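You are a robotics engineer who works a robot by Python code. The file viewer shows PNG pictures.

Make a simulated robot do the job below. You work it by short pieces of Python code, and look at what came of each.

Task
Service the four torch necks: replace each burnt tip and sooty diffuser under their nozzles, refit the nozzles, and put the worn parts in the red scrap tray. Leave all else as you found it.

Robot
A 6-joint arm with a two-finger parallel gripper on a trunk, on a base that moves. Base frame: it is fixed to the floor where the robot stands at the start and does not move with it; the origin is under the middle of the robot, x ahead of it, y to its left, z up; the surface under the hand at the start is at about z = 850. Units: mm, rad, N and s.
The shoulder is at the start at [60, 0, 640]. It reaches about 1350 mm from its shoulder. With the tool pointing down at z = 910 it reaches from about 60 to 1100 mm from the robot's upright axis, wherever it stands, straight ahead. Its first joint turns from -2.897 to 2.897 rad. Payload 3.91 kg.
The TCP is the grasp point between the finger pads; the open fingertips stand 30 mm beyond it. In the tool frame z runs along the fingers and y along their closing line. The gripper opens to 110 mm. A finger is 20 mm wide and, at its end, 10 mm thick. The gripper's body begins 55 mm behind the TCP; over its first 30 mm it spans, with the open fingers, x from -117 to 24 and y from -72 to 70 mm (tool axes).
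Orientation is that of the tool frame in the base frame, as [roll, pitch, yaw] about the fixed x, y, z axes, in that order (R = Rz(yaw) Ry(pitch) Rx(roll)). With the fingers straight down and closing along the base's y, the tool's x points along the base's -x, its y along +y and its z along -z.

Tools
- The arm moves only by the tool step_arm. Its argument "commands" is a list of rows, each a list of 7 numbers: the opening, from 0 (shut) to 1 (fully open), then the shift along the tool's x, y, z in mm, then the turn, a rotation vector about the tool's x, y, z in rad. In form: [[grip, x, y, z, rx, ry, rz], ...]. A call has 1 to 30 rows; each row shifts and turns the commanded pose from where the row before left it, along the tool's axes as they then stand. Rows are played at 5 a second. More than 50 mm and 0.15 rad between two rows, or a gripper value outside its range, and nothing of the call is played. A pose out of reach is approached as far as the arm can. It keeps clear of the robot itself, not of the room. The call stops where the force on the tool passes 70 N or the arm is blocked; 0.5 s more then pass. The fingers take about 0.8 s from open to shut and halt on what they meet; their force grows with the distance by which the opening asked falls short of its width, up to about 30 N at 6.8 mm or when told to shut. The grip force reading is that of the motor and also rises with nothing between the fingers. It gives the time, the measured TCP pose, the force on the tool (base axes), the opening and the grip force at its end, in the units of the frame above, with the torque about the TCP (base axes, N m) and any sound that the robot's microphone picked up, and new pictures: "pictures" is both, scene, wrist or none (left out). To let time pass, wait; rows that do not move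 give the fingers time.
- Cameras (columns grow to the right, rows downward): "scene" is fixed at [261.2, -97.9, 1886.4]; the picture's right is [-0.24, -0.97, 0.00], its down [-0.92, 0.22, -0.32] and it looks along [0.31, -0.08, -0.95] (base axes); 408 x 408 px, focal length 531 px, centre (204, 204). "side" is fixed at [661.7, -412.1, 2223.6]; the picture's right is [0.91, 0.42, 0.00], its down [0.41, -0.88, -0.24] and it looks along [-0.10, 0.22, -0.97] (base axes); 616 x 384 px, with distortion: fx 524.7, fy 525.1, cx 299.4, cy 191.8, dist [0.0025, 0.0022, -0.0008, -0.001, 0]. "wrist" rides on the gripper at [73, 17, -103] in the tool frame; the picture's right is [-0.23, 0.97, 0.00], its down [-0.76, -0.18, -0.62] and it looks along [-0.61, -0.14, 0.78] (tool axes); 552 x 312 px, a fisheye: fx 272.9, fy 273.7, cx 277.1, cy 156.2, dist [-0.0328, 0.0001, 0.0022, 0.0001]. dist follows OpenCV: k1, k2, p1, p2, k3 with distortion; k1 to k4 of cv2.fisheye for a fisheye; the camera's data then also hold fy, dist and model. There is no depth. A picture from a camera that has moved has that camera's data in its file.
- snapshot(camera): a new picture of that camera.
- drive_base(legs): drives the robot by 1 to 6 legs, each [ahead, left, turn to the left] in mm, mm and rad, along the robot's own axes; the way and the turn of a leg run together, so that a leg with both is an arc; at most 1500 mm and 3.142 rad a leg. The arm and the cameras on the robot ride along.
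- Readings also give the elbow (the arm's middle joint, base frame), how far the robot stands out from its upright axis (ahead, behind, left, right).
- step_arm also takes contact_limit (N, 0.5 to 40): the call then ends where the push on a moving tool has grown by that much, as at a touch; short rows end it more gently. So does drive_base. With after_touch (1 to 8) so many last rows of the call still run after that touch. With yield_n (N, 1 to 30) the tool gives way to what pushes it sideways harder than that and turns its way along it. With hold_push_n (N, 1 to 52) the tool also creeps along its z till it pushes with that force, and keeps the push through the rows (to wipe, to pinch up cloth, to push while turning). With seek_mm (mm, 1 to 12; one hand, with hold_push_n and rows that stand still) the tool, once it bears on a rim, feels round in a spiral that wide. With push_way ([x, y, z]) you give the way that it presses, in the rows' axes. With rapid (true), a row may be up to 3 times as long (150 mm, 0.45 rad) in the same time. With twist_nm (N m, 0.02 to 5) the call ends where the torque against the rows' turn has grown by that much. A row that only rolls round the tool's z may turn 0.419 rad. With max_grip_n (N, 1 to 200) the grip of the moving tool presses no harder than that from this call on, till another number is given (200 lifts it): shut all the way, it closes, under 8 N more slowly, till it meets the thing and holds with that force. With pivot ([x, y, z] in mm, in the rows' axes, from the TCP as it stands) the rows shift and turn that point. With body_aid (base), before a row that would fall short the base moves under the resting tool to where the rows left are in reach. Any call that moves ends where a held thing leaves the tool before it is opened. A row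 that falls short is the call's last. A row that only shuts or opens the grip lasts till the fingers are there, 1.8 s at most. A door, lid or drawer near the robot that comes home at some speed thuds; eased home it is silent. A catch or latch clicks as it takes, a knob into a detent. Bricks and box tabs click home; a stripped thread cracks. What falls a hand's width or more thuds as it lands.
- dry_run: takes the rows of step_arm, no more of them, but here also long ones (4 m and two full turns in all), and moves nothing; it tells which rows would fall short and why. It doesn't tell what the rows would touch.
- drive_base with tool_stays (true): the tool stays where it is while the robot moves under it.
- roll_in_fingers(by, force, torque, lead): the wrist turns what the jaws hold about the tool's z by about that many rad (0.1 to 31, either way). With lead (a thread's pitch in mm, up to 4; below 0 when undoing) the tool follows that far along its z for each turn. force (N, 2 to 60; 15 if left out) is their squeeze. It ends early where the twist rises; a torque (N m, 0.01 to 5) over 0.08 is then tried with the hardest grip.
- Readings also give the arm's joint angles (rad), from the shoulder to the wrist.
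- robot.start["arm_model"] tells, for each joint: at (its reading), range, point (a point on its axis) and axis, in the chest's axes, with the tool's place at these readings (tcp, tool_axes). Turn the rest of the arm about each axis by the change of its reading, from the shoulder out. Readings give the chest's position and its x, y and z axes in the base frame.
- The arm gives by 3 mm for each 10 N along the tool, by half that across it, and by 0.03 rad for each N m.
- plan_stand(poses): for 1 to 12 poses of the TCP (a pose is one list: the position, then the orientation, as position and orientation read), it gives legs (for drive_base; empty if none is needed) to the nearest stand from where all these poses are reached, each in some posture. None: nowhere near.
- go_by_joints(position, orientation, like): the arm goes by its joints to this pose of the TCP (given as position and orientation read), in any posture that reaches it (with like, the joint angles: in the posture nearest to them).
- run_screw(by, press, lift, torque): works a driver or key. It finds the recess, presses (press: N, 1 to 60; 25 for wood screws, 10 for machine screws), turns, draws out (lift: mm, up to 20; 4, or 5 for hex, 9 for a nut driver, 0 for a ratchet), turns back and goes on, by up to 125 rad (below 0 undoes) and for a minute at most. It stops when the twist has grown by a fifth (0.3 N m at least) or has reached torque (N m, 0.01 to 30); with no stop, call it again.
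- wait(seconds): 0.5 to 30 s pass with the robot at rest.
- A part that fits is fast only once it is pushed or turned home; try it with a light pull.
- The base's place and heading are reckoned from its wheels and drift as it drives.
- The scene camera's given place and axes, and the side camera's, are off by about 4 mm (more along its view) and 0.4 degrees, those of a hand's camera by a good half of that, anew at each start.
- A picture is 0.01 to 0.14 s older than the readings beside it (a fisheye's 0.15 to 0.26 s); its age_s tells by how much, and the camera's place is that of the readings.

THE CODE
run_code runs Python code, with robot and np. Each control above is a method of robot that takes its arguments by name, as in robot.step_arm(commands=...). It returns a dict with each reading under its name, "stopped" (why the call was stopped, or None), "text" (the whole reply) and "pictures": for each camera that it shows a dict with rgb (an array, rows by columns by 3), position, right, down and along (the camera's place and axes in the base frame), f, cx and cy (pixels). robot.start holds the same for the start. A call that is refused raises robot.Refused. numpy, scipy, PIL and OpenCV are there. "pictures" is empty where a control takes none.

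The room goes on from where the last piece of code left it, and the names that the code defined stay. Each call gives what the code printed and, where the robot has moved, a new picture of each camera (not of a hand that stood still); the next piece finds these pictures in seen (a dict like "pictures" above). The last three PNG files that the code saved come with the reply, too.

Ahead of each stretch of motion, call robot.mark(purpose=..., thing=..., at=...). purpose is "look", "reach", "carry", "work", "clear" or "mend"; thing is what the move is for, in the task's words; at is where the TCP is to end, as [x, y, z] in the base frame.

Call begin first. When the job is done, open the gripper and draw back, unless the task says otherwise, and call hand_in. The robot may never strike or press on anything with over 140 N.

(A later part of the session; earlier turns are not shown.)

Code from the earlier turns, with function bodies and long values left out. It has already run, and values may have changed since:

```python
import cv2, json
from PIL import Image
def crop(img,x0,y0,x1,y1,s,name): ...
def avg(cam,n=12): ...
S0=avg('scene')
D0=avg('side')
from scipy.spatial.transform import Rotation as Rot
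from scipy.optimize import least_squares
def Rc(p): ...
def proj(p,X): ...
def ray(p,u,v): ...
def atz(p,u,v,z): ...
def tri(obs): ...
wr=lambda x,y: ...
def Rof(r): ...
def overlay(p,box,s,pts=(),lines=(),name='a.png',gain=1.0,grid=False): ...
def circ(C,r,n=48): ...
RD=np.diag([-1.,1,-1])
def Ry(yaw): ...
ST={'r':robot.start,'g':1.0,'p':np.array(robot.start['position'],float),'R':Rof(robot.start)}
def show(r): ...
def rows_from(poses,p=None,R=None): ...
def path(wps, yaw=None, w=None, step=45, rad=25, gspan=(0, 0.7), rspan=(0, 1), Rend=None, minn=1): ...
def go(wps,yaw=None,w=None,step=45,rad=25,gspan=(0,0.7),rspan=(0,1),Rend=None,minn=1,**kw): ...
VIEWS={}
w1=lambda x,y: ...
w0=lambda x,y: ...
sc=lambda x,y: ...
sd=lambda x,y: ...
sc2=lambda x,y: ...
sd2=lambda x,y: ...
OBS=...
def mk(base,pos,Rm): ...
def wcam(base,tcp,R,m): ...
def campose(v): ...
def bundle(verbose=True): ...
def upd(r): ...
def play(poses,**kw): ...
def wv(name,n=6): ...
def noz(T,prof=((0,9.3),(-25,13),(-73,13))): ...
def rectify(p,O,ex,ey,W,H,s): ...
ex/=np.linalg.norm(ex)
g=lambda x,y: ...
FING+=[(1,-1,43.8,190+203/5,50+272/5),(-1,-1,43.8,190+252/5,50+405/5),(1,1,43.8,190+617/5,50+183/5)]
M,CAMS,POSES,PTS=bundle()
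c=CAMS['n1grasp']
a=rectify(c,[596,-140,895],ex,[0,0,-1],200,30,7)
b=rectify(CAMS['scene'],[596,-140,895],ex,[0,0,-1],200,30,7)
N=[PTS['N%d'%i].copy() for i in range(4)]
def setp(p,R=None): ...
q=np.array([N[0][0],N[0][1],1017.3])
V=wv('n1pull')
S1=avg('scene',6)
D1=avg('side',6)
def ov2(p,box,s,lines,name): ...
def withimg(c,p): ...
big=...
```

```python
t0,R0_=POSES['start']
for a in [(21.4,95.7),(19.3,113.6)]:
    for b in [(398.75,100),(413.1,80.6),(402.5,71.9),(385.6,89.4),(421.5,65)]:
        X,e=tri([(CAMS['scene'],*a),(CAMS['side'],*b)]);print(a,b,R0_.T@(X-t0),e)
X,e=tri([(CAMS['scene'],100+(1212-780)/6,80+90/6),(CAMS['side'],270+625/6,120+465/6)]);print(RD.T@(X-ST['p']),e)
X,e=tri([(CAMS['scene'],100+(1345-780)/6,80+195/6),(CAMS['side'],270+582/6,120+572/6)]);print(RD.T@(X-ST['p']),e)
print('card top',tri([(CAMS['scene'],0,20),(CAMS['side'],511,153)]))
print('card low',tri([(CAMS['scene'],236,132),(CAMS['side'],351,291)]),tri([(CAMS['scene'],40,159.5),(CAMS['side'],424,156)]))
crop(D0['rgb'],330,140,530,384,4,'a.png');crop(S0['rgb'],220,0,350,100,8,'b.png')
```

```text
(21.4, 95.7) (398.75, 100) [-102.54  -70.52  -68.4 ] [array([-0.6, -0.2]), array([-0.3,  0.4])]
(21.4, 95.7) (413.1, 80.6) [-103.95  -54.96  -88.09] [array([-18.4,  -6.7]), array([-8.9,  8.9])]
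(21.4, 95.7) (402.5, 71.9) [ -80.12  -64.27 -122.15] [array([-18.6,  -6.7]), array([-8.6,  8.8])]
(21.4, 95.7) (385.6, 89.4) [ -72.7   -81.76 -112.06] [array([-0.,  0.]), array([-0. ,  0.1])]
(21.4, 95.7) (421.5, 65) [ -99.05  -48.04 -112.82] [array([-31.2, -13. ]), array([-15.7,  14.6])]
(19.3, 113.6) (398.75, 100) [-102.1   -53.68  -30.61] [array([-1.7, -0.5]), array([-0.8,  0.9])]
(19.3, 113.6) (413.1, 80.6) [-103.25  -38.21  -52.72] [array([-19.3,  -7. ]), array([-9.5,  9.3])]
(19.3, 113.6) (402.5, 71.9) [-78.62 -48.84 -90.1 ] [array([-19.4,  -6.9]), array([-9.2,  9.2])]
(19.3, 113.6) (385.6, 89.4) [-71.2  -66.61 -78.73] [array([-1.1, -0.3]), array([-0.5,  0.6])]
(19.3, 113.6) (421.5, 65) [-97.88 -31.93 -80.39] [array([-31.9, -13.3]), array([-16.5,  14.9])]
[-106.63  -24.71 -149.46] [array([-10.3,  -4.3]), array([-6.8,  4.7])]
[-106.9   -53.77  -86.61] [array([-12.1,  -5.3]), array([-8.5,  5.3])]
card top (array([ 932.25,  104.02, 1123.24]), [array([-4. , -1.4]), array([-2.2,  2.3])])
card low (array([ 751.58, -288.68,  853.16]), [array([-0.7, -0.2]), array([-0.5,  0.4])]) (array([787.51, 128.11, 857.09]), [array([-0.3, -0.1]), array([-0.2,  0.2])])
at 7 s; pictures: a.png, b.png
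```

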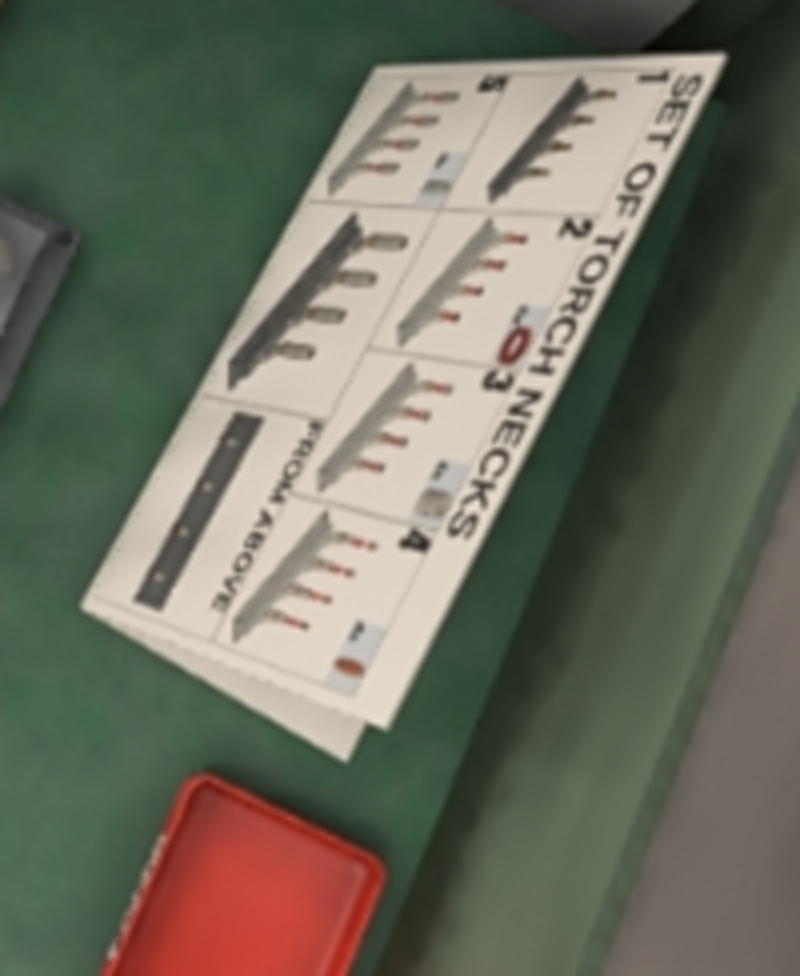

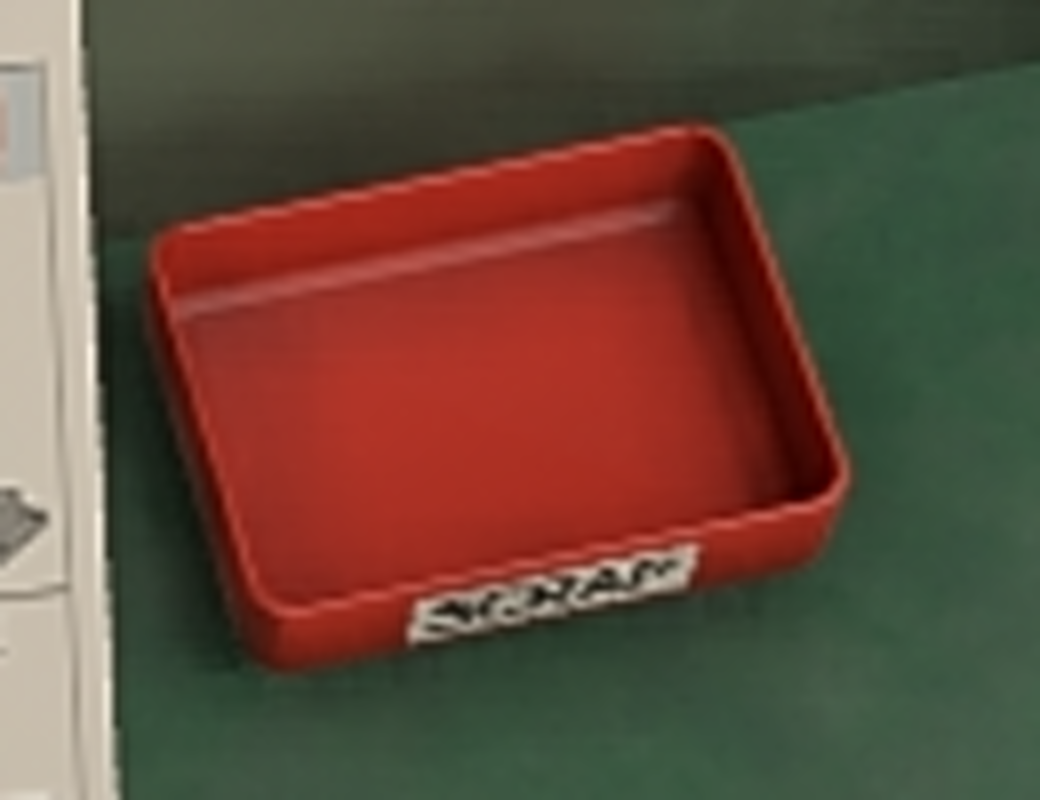

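```python
SP=np.array([415.,-135.])
robot.mark(purpose='carry',thing='nozzle of neck 1',at=[415,-135,902])
x,y=N[0][:2]
r=go([[x,y,1125],[SP[0],SP[1],1110],[SP[0],SP[1],914]],rad=[22,70],step=40)
V=wv('n1down',12)
crop(V['rgb'],60,40,420,240,4,'a.png')
S1=avg('scene',6);D1=avg('side',6)
crop(D1['rgb'],290,160,360,240,10,'b.png')
```

```text
t 9.9 pos [412.9, -134.8, 915.1] yaw -0.001 zax [-0.0, -0.0036] F [0.5, -0.3, -0.1] T [-0.01, 0.06, -0.01] w 24.8 gf 30.0 j7 -0.365 stop None
   > joints allow a turn about the tool's z of: [3.316, -2.618]
   cmd [ 415. -135.  914.] meas-cmd [-2.1  0.2  1.1] rot [-3.59  0.   -0.59]
   cam-cmd [-1.7   0.76  1.41] rot [-0.8  -1.29 -2.12]
at 10 s; pictures: scene, wrist, side, a.png, b.png
```

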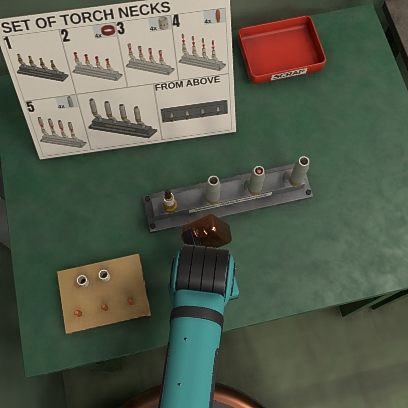

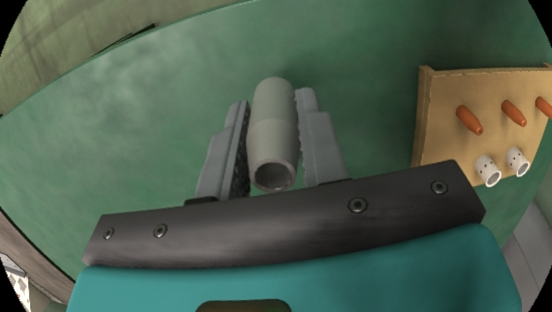

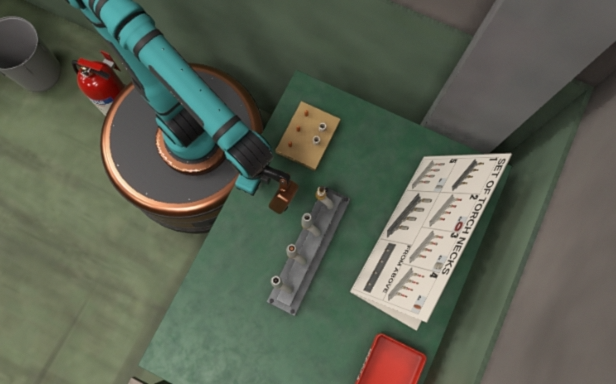

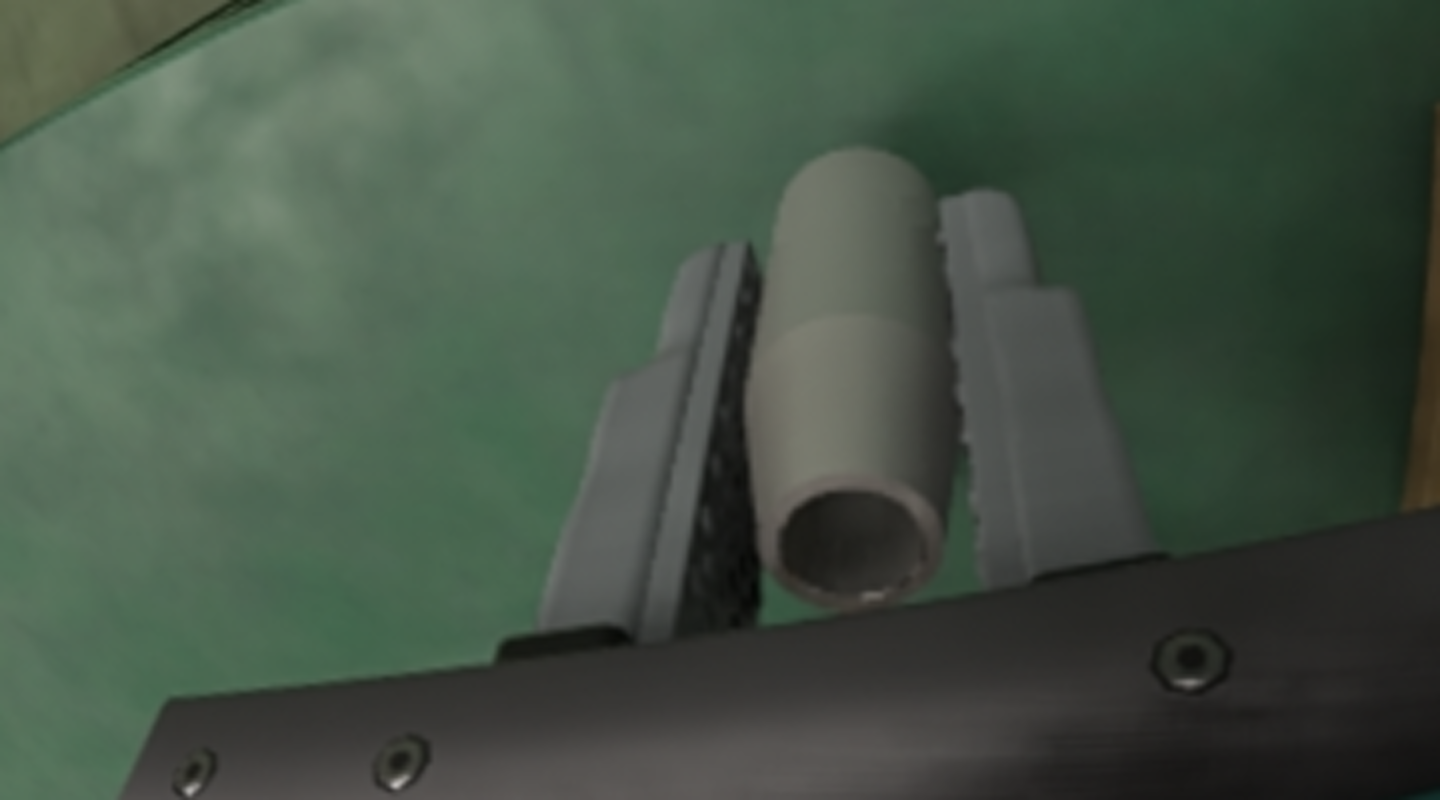

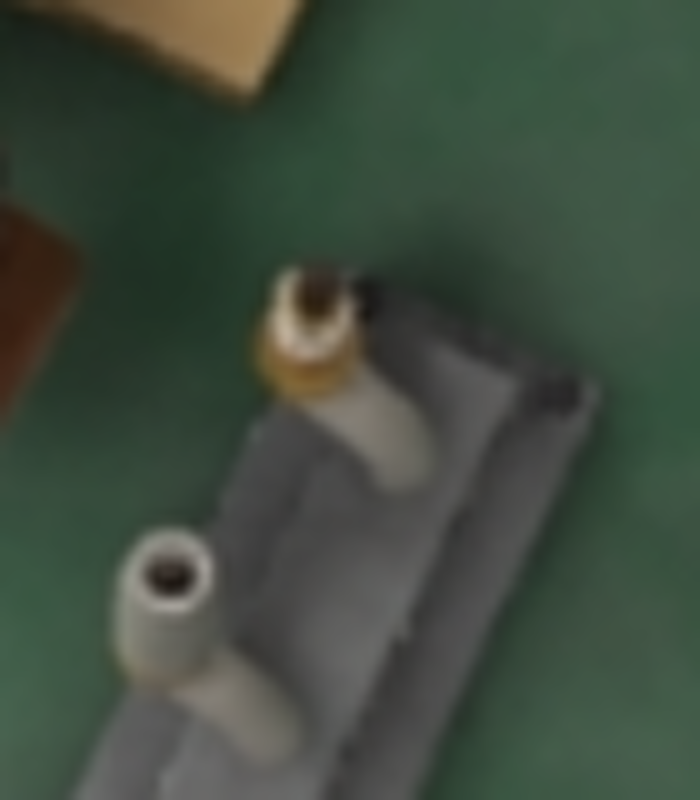

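```python
p=ST['p'].copy()
r=play([(p-[0,0,d],RD,0.0) for d in [4,7,9,11,13,15,17,19]],contact_limit=3)
V=wv('n1set',12)
crop(V['rgb'],400,50,552,210,8,'a.png')
crop(S1['rgb'],145,175,200,225,14,'b.png')
```

```text
t 11.7 pos [414.1, -132.9, 897.9] yaw -0.001 zax [-0.0, -0.0036] F [0.4, 0.6, 0.8] T [0.04, 0.05, 0.01] w 24.8 gf 29.7 j7 -0.361 stop None
   > joints allow a turn about the tool's z of: [3.316, -2.618]
   cmd [ 415. -135.  895.] meas-cmd [-0.9  2.1  2.9] rot [-3.59  0.   -0.59]
   cam-cmd [-2.28  1.62  0.38] rot [-1.33  0.63 -0.62]
at 12 s; pictures: scene, wrist, side, a.png, b.png
```

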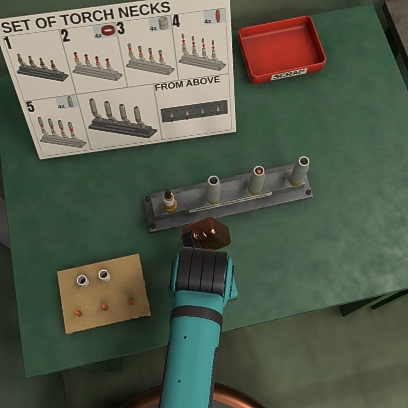

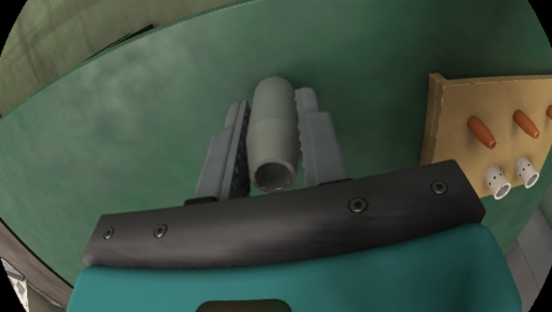

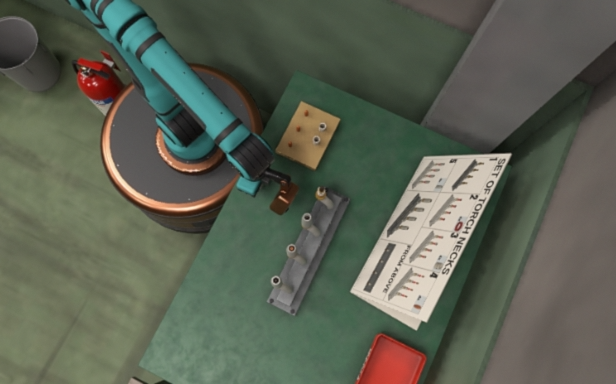

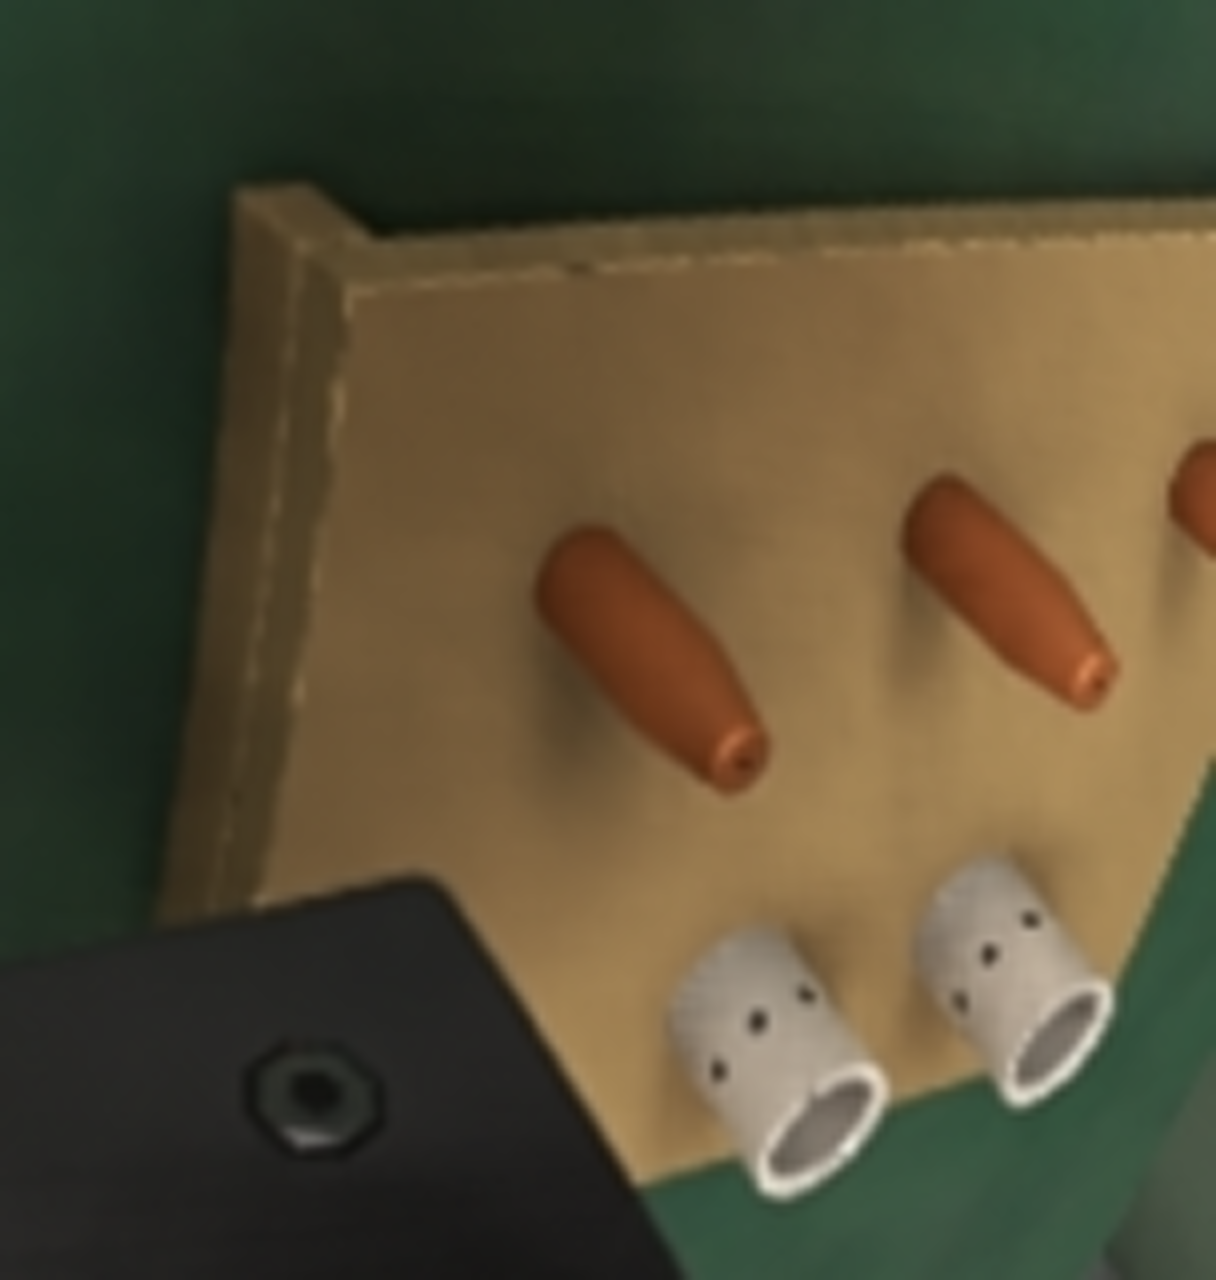

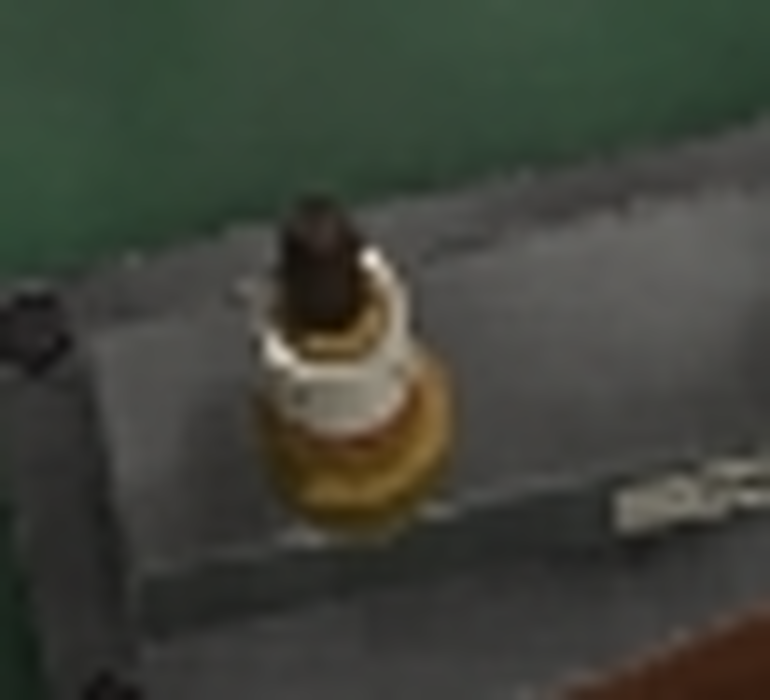

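```python
p=ST['p'].copy()
r=play([(p-[0,0,d],RD,0.0) for d in [1,2,3,4,5,6,7,8]],contact_limit=3)
V2=wv('n1set2',8)
ims=[cv2.resize(VIEWS[k]['rgb'][65:205,235:315],None,fx=5,fy=5,interpolation=cv2.INTER_CUBIC) for k in['n1held','n1down','n1set','n1set2']]
Image.fromarray(np.hstack(ims)).save('a.png')
```

```text
t 12.7 pos [414.0, -133.1, 897.9] yaw -0.001 zax [-0.0, -0.0036] F [0.5, 0.0, 0.5] T [-0.01, 0.0, 0.0] w 24.8 gf 30.0 j7 -0.361 stop stopped in row 2: the force on the tool changed by as much as was asked; the commanded pose now lies on the row's line, as far along as the tool got
   > joints allow a turn about the tool's z of: [3.316, -2.618]
   > stopped in row 2: the force on the tool changed by as much as was asked; the commanded pose now lies on the row's line, as far along as the tool got
   cmd [ 414.  -133.1  897.9] meas-cmd [0. 0. 0.] rot [0. 0. 0.]
   cam-cmd [-1.31 -0.51 -2.48] rot [ 2.11 -0.   -0.14]
at 13 s; pictures: scene, wrist, side, a.png
```

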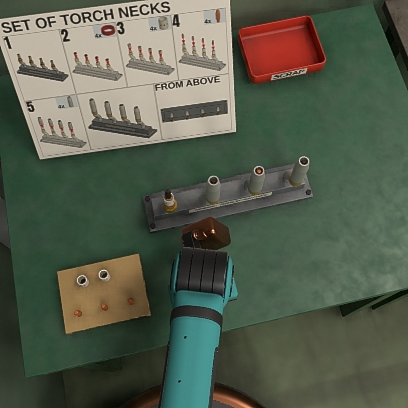

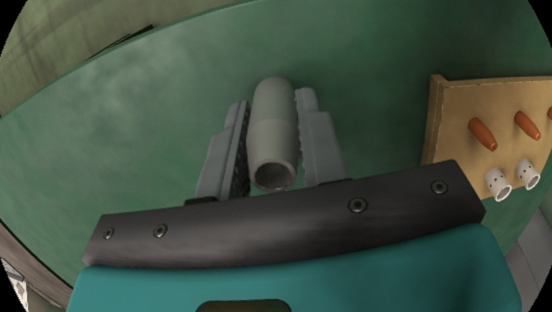

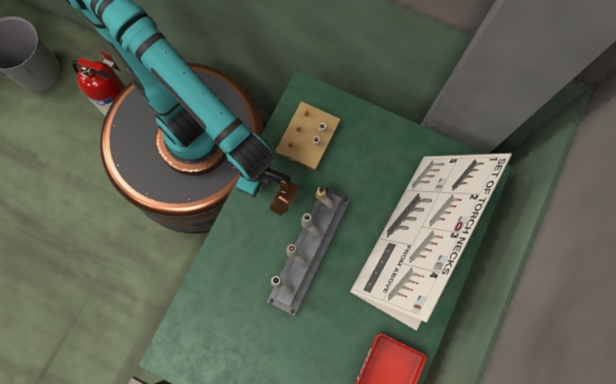

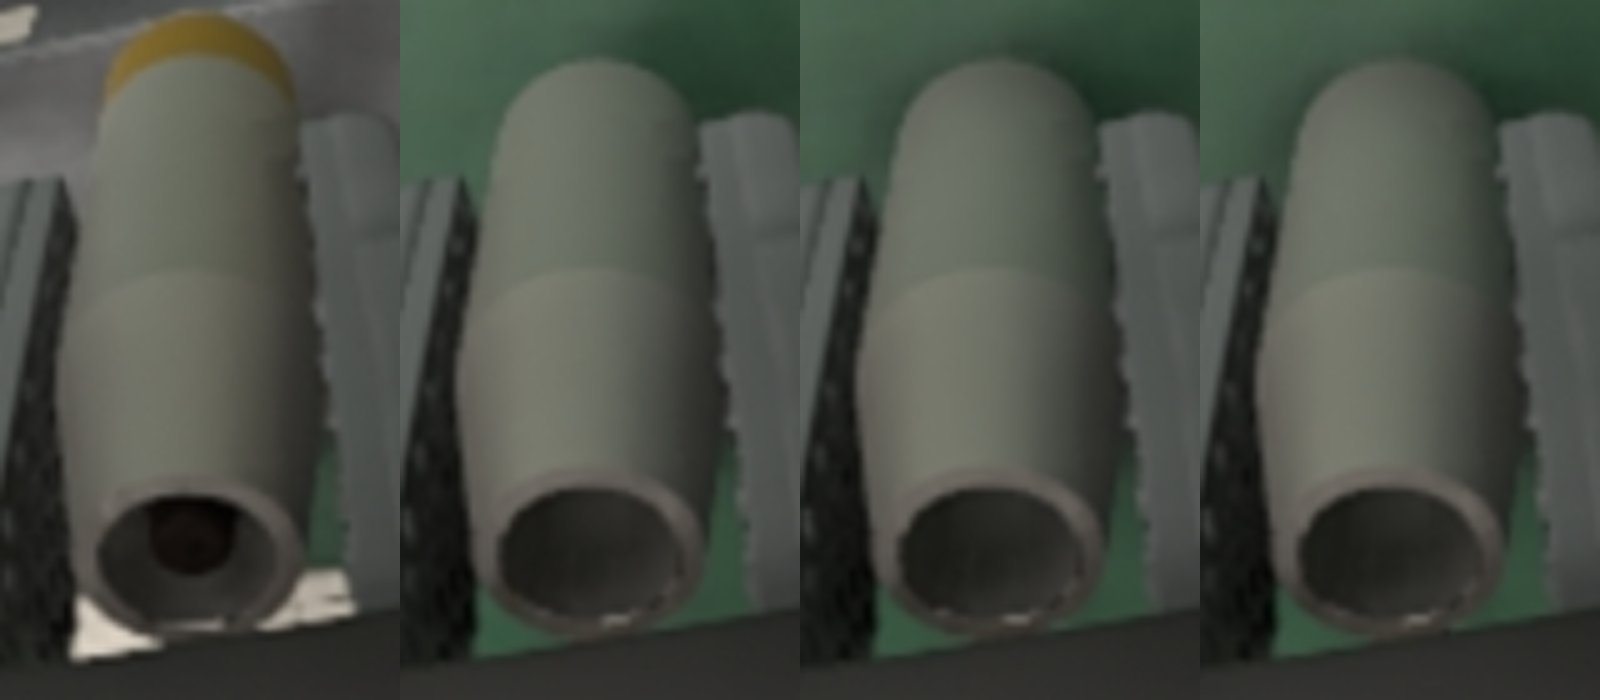

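```python
import re
def play(poses,**kw):
    rows=rows_from(poses)
    for i in range(0,len(rows),30):
        pp=[(ST['p'],ST['R'],ST['g'])]+poses[i:i+30]
        r=robot.step_arm(commands=rows[i:i+30],**kw)
        upd(r)
        if r['stopped']:
            m=re.search(r'row (\d+)',r['stopped']);k=int(m.group(1)) if m else len(pp)-1
            a,b=pp[k-1],pp[k];d=b[0]-a[0]
            if np.linalg.norm(d)>1e-6:
                d=d/np.linalg.norm(d);ST['p']=a[0]+d*((ST['mp']-a[0])@d)
            else: ST['p']=a[0].copy()
            ST['R']=b[1].copy() if np.allclose(a[1],b[1]) else ST['mR'].copy();ST['g']=b[2];break
        ST['p']=pp[-1][0].copy();ST['R']=pp[-1][1].copy();ST['g']=pp[-1][2]
    print('   cmd',ST['p'],'meas-cmd',ST['mp']-ST['p'])
    return r
setp([415,-135,895],RD)
robot.mark(purpose='clear',thing='nozzle of neck 1',at=[415,-135,970])
p=ST['p'].copy()
r=play([(p,RD,30/110),(p,RD,38/110)])
V=wv('n1rel',8)
robot.mark(purpose='reach',thing='burnt tip of neck 1',at=[583.5,-114,1075])
r=go([[415,-135,990],[462,-135,1032]],rad=25,w=30,gspan=(0.6,1))
V=wv('label',24)
c=wcam(V,(ST['mp']+campose(V)[0])/2,RD,M)
a=rectify(c,[598,-140,890],ex,[0,0,-1],200,40,7)
Image.fromarray(np.vstack([a,cv2.resize(a,None,fx=1,fy=0.6)])).save('a.png')
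crop(V['rgb'][::-1,::-1].copy(),210,110,450,220,6,'b.png')
```

```text
t 14.2 pos [413.7, -132.7, 898.1] yaw 0.001 zax [-0.001, -0.0016] F [0.0, 0.6, -0.2] T [0.03, -0.01, -0.03] w 38.0 gf 0.0 j7 -0.36 stop None
   > mean force: [0.2, -0.3, 0.14]
   > joints allow a turn about the tool's z of: [3.316, -2.618]
   cmd [ 415. -135.  895.] meas-cmd [-1.3  2.3  3.1]
   cam-cmd [-2.68  1.81  0.61] rot [-1.44  1.62 -0.62]
t 16.0 pos [459.6, -133.7, 1034.4] yaw 0.001 zax [0.001, -0.0036] F [-0.2, -0.8, 0.7] T [0.02, -0.01, -0.01] w 29.6 gf 0.0 j7 -0.323 stop None
   > joints allow a turn about the tool's z of: [3.316, -2.618]
   cmd [ 462. -135. 1032.] meas-cmd [-2.4  1.3  2.4]
   cam-cmd [-1.06  1.58  2.58] rot [-2.89 -0.43 -0.34]
at 16 s; pictures: scene, wrist, side, a.png, b.png
```

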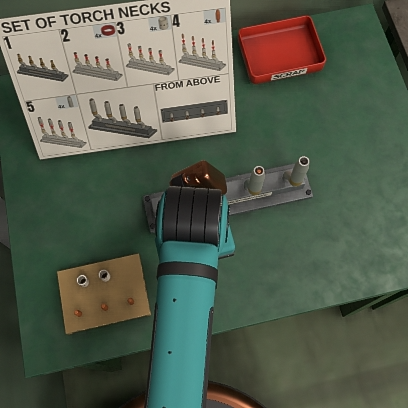

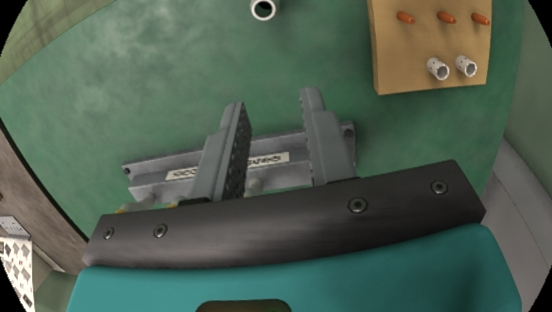

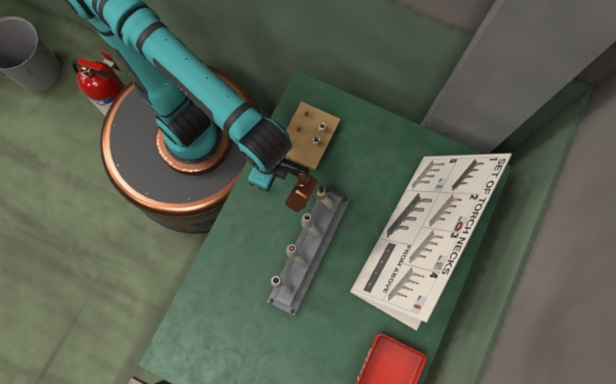

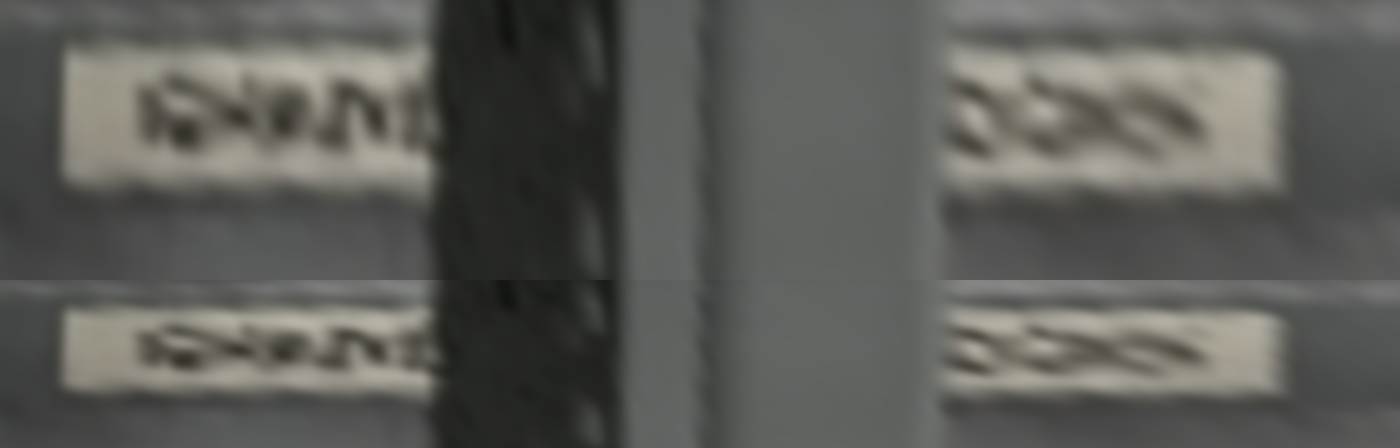

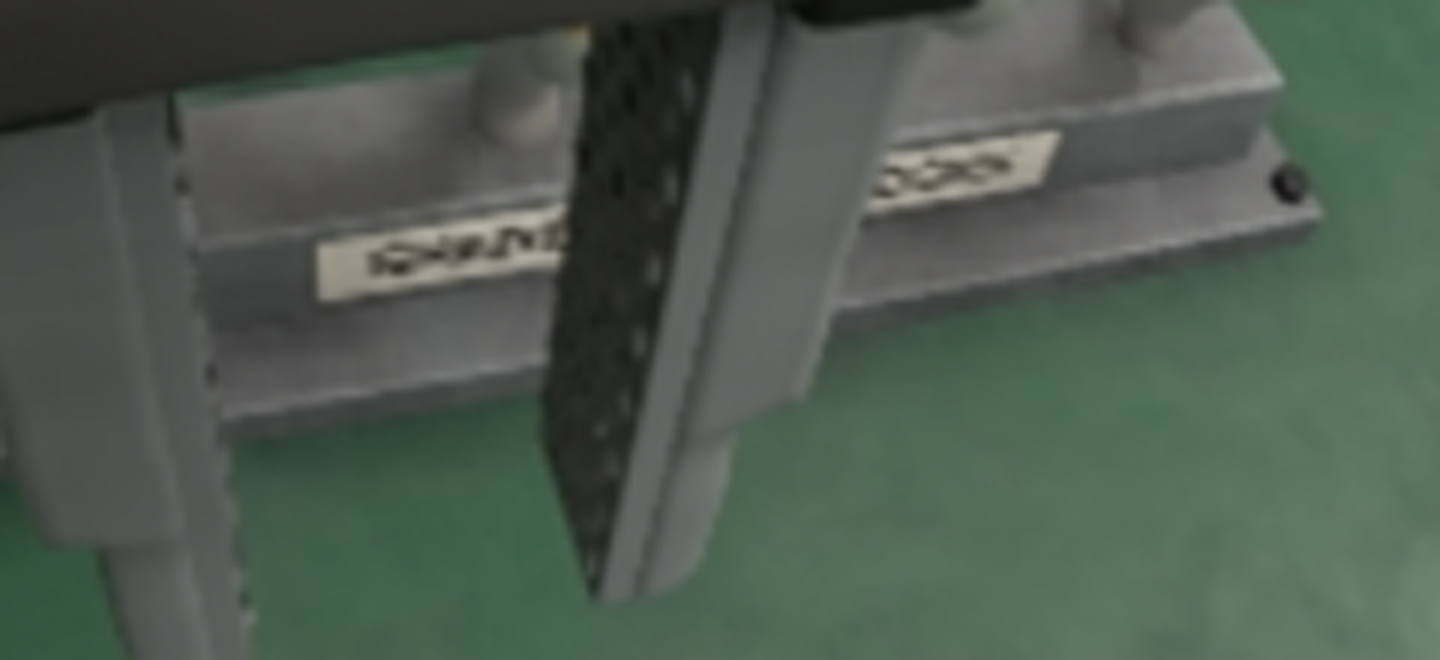

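```python
r=go([[530,-122,1095],[582.5,-113.5,1095],[582.5,-113.5,1076]],rad=[40,15],w=26)
V=wv('t1above',12)
crop(V['rgb'],215,30,335,140,9,'a.png')
crop(V['rgb'],10,10,350,200,4,'b.png')
```

```text
t 17.8 pos [581.7, -112.5, 1078.3] yaw -0.001 zax [-0.004, 0.0056] F [-0.2, 0.2, 0.6] T [0.03, -0.01, 0.03] w 26.0 gf 0.0 j7 -0.215 stop None
   > joints allow a turn about the tool's z of: [3.142, -2.793]
   cmd [ 582.5 -113.5 1076. ] meas-cmd [-0.8  1.   2.3]
   cam-cmd [-0.55  0.25  1.89] rot [ 4.45  3.2  -1.51]
at 18 s; pictures: scene, wrist, side, a.png, b.png
```

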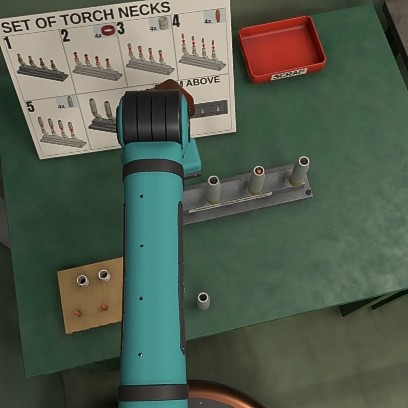

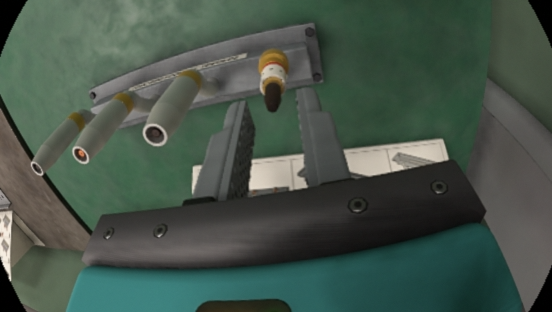

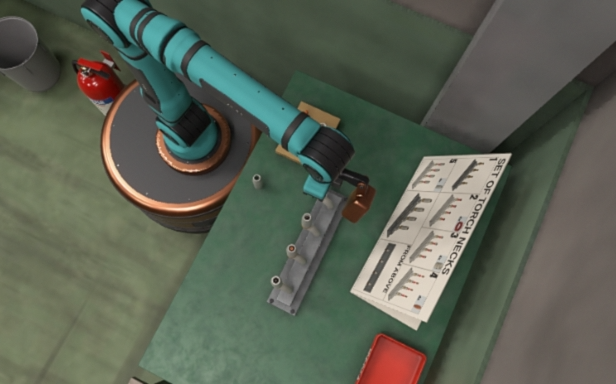

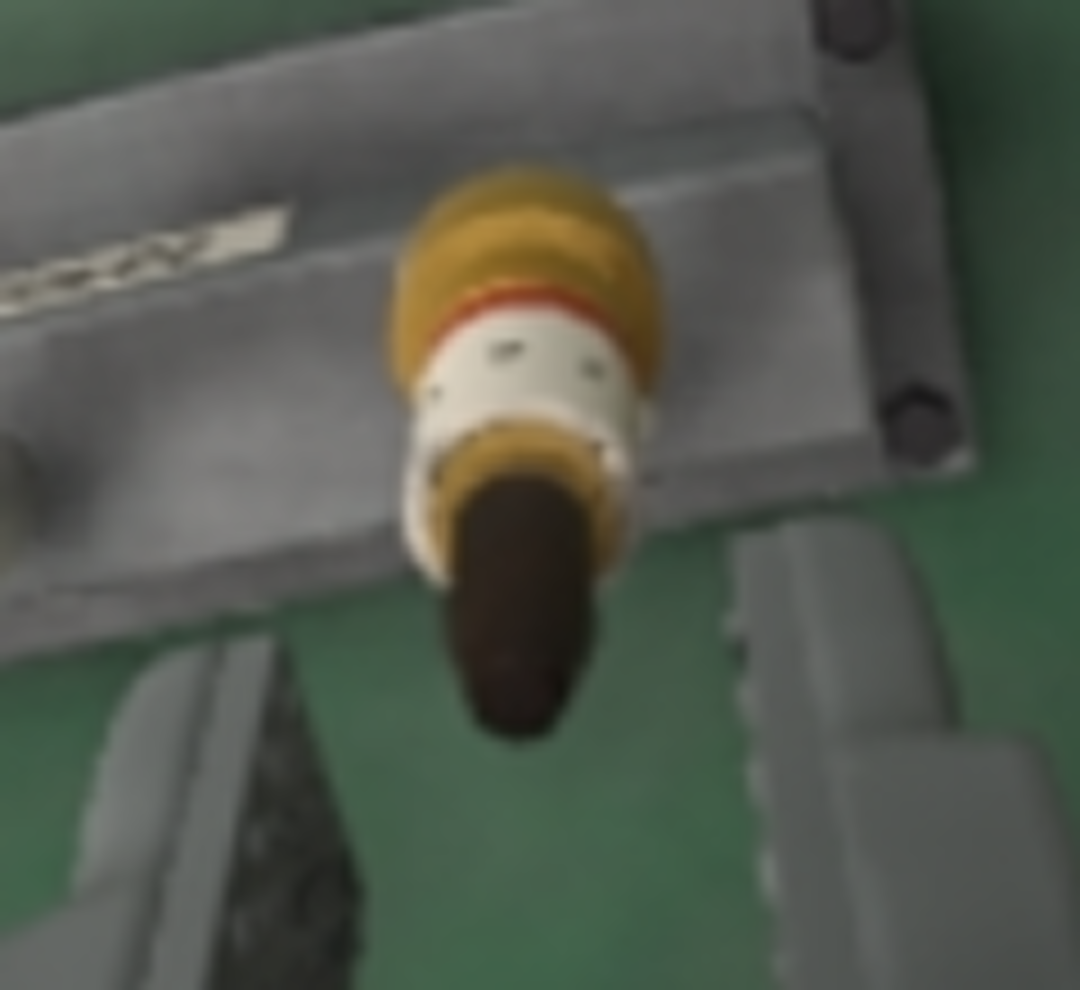

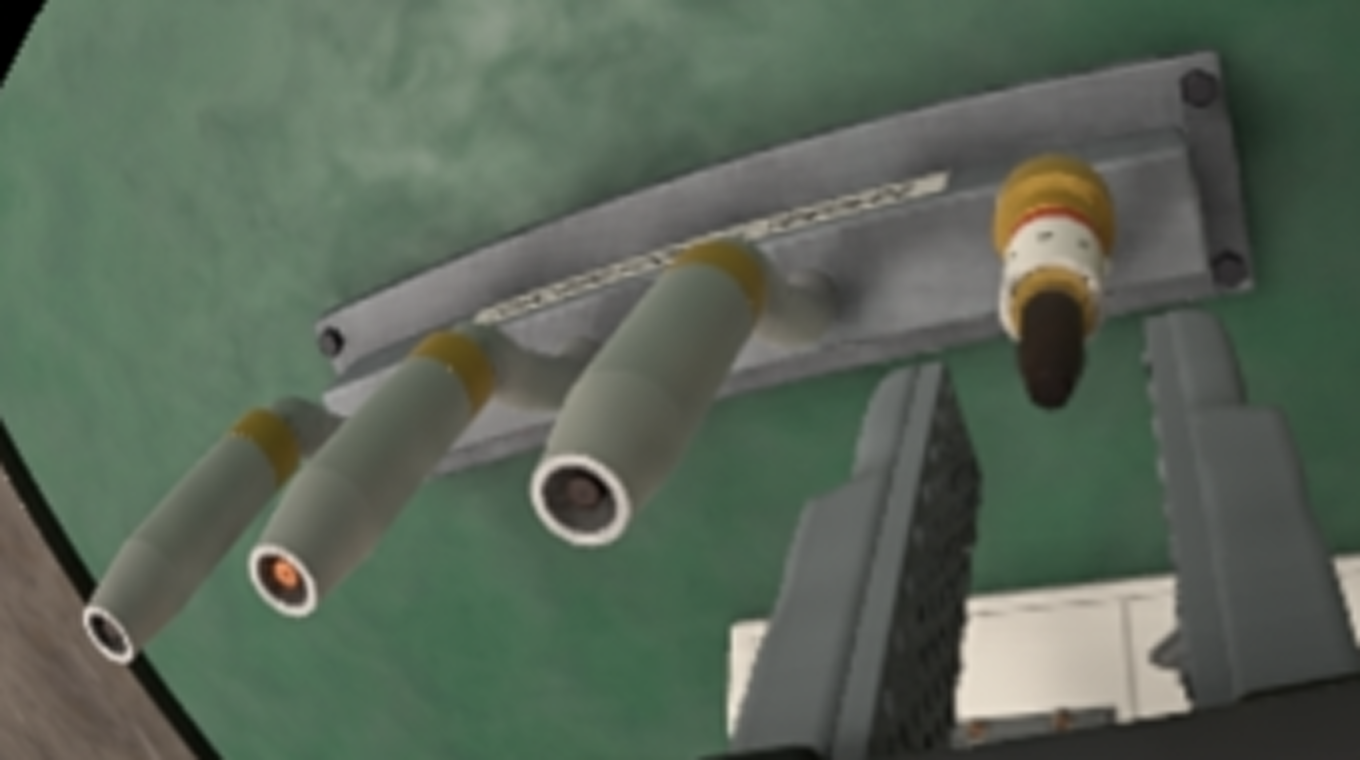

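```python
from scipy.ndimage import map_coordinates, gaussian_filter1d
def samp(p,X,ch=None):
    u=proj(p,X.reshape(-1,3))-0.5
    im=p['rgb'].astype(float);im=im.mean(2) if ch is None else im@np.array(ch,float)
    return map_coordinates(im,[u[:,1],u[:,0]],order=3,mode='nearest').reshape(X.shape[:-1])
def ringfit(p,C,r,kind,span=2.0,arc=(0,360),ch=None,fixr=False,it=3):
    # kind: 'ridge' bright ring, +1 brighter outside, -1 darker outside
    C=np.array(C,float);a=np.radians(np.linspace(arc[0],arc[1],48,endpoint=False));e=np.c_[np.cos(a),np.sin(a),0*a]
    for k in range(it):
        s=np.linspace(-span,span,61);X=C+e[:,None,:]*(r+s)[None,:,None];I=samp(p,X,ch)
        G=gaussian_filter1d(I,3,axis=1,mode='nearest') if kind=='ridge' else kind*gaussian_filter1d(I,3,axis=1,order=1,mode='nearest')
        d=s[G.argmax(1)]
        A=e[:,:2] if fixr else np.c_[e[:,:2],np.ones(len(a))]
        sol=least_squares(lambda x:A@x-d,np.zeros(A.shape[1]),loss='cauchy',f_scale=0.25)
        C[:2]+=sol.x[:2]
        if not fixr:r+=sol.x[2]
    return C,r,np.median(np.abs(sol.fun))
def guess(V):
    t,R=campose(V);return (t+V['tcp'])/2,Rot.from_matrix([R,V['R']]).mean().as_matrix()
def measure(name,keys,pose=None,verbose=True):
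    V=VIEWS[name];t,R=pose or guess(V);c=wcam(V,t,R,M);out={}
    for k in keys:
        u=proj(c,PTS[k])[0]
        if not(8<u[0]<544 and 8<u[1]<304):continue
        if k[0]=='N': C,r,e=ringfit(c,PTS[k],8.2,'ridge',span=3)
        elif k[0]=='b': C,r,e=ringfit(c,PTS[k],5.5,+1,span=3.5)
        elif k[0]=='D': C,r,e=ringfit(c,PTS[k],8.0,'ridge',span=3)
        out[k]=proj(c,C)[0]
        if verbose:print(name,k,(C-PTS[k])[:2],'r %.2f e %.2f'%(r,e),out[k])
    return out
for nm,ks in [('start',['N0','N1','N2','N3','b0','b1','b2']),('n1above',['N0','N1','N2','N3','b0','b1','b2']),('n1grasp',['N1','N2','b1','b2']),('t1above',['N1','N2','N3','b0','b1','b2']),('n1pull',['N1','N2','N3','b1','b2'])]:
    o=measure(nm,ks)
    for k in o:
        old=[x for x in OBS[k] if x[0]==nm]
        if old: print('      manual diff',o[k]-old[0][1:])
```

```text
start N0 [0.07 0.65] r 8.07 e 0.09 [112.66 112.84]
start N1 [0.12 0.88] r 8.20 e 0.18 [ 77.3  126.15]
start N2 [0.21 0.51] r 7.86 e 0.19 [ 50.8  137.19]
start N3 [0.12 1.61] r 7.85 e 0.30 [ 31.05 145.95]
start b0 [0.48 0.94] r 5.43 e 0.24 [189.34  87.02]
start b1 [0.48 0.39] r 5.80 e 0.21 [178.77  58.83]
start b2 [0.99 0.64] r 5.88 e 0.30 [ 67.37 103.98]
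      manual diff [-0.34  0.04]
      manual diff [-0.3   0.15]
      manual diff [-0.4   0.19]
      manual diff [-0.15  0.15]
      manual diff [-0.06  0.22]
      manual diff [-0.03  0.23]
      manual diff [-0.23  0.58]
n1above N0 [-0.09 -0.94] r 8.14 e 0.10 [274.82  95.23]
n1above N1 [-0.02 -1.88] r 8.12 e 0.09 [167.18 119.36]
n1above N2 [-0.03 -2.92] r 8.11 e 0.08 [ 94.31 140.12]
n1above N3 [-0.13 -3.85] r 8.15 e 0.11 [ 49.23 155.04]
n1above b0 [ 0.45 -0.48] r 5.76 e 0.23 [316.67  71.35]
n1above b1 [-0.2  -0.27] r 6.04 e 0.23 [309.92  28.69]
n1above b2 [-0.46 -1.84] r 5.85 e 0.27 [101.39  88.31]
      manual diff [-0.29 -0.43]
      manual diff [-0.62  0.16]
      manual diff [-0.49  0.12]
      manual diff [-0.37  0.44]
      manual diff [0.07 0.35]
      manual diff [-0.08  0.09]
      manual diff [ 0.39 -0.09]
n1grasp N1 [ 0.39 -0.13] r 8.01 e 0.09 [116.49 197.61]
n1grasp N2 [ 0.42 -0.36] r 7.99 e 0.10 [ 41.27 206.03]
n1grasp b1 [0.63 0.23] r 5.84 e 0.23 [320.22  39.83]
n1grasp b2 [ 1.03 -0.08] r 6.97 e 0.68 [ 71.42 112.36]
      manual diff [-0.51  0.11]
      manual diff [-0.48  0.28]
      manual diff [0.22 0.33]
      manual diff [-0.08  0.36]
t1above N1 [ 0.88 -0.38] r 8.00 e 0.01 [154.75 135.14]
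t1above N2 [0.9  0.05] r 7.96 e 0.08 [ 80.44 155.24]
t1above N3 [0.89 0.57] r 7.99 e 0.11 [ 36.81 168.69]
t1above b0 [ 1.84 -0.63] r 6.06 e 0.24 [317.12  77.49]
t1above b1 [ 1.31 -0.91] r 5.88 e 0.22 [309.59  32.17]
t1above b2 [ 1.54 -0.24] r 6.63 e 0.51 [92.65 95.65]
n1pull N1 [ 1.04 -0.9 ] r 8.01 e 0.08 [124.15 184.47]
n1pull N2 [ 0.88 -1.18] r 7.97 e 0.11 [ 49.21 195.66]
n1pull N3 [ 0.74 -1.27] r 7.97 e 0.20 [ 10.83 201.25]
n1pull b1 [0.38 0.19] r 5.84 e 0.32 [317.78  38.05]
n1pull b2 [0.21 0.52] r 6.20 e 0.39 [ 76.07 108.07]
at 18 s; pictures: none, as the robot has not moved
```

```python
def addobs(nm,o):
    for k,u in o.items():
        OBS[k]=[x for x in OBS.get(k,[]) if x[0]!=nm]+[(nm,float(u[0]),float(u[1]))]
for nm,ks in [('start',['N0','N1','N2','N3','b0','b1']),('n1above',['N0','N1','N2','N3','b0','b1','b2']),('n1grasp',['N1','N2','b1']),('t1above',['N1','N2','N3','b0','b1','b2']),('n1pull',['N1','N2','N3','b1','b2'])]:
    addobs(nm,measure(nm,ks,verbose=False))
crop(VIEWS['label']['rgb'],330,0,510,150,8,'a.png')
crop(VIEWS['n1down']['rgb'],410,50,552,200,8,'b.png')
```

```text
at 18 s; pictures: a.png, b.png
```

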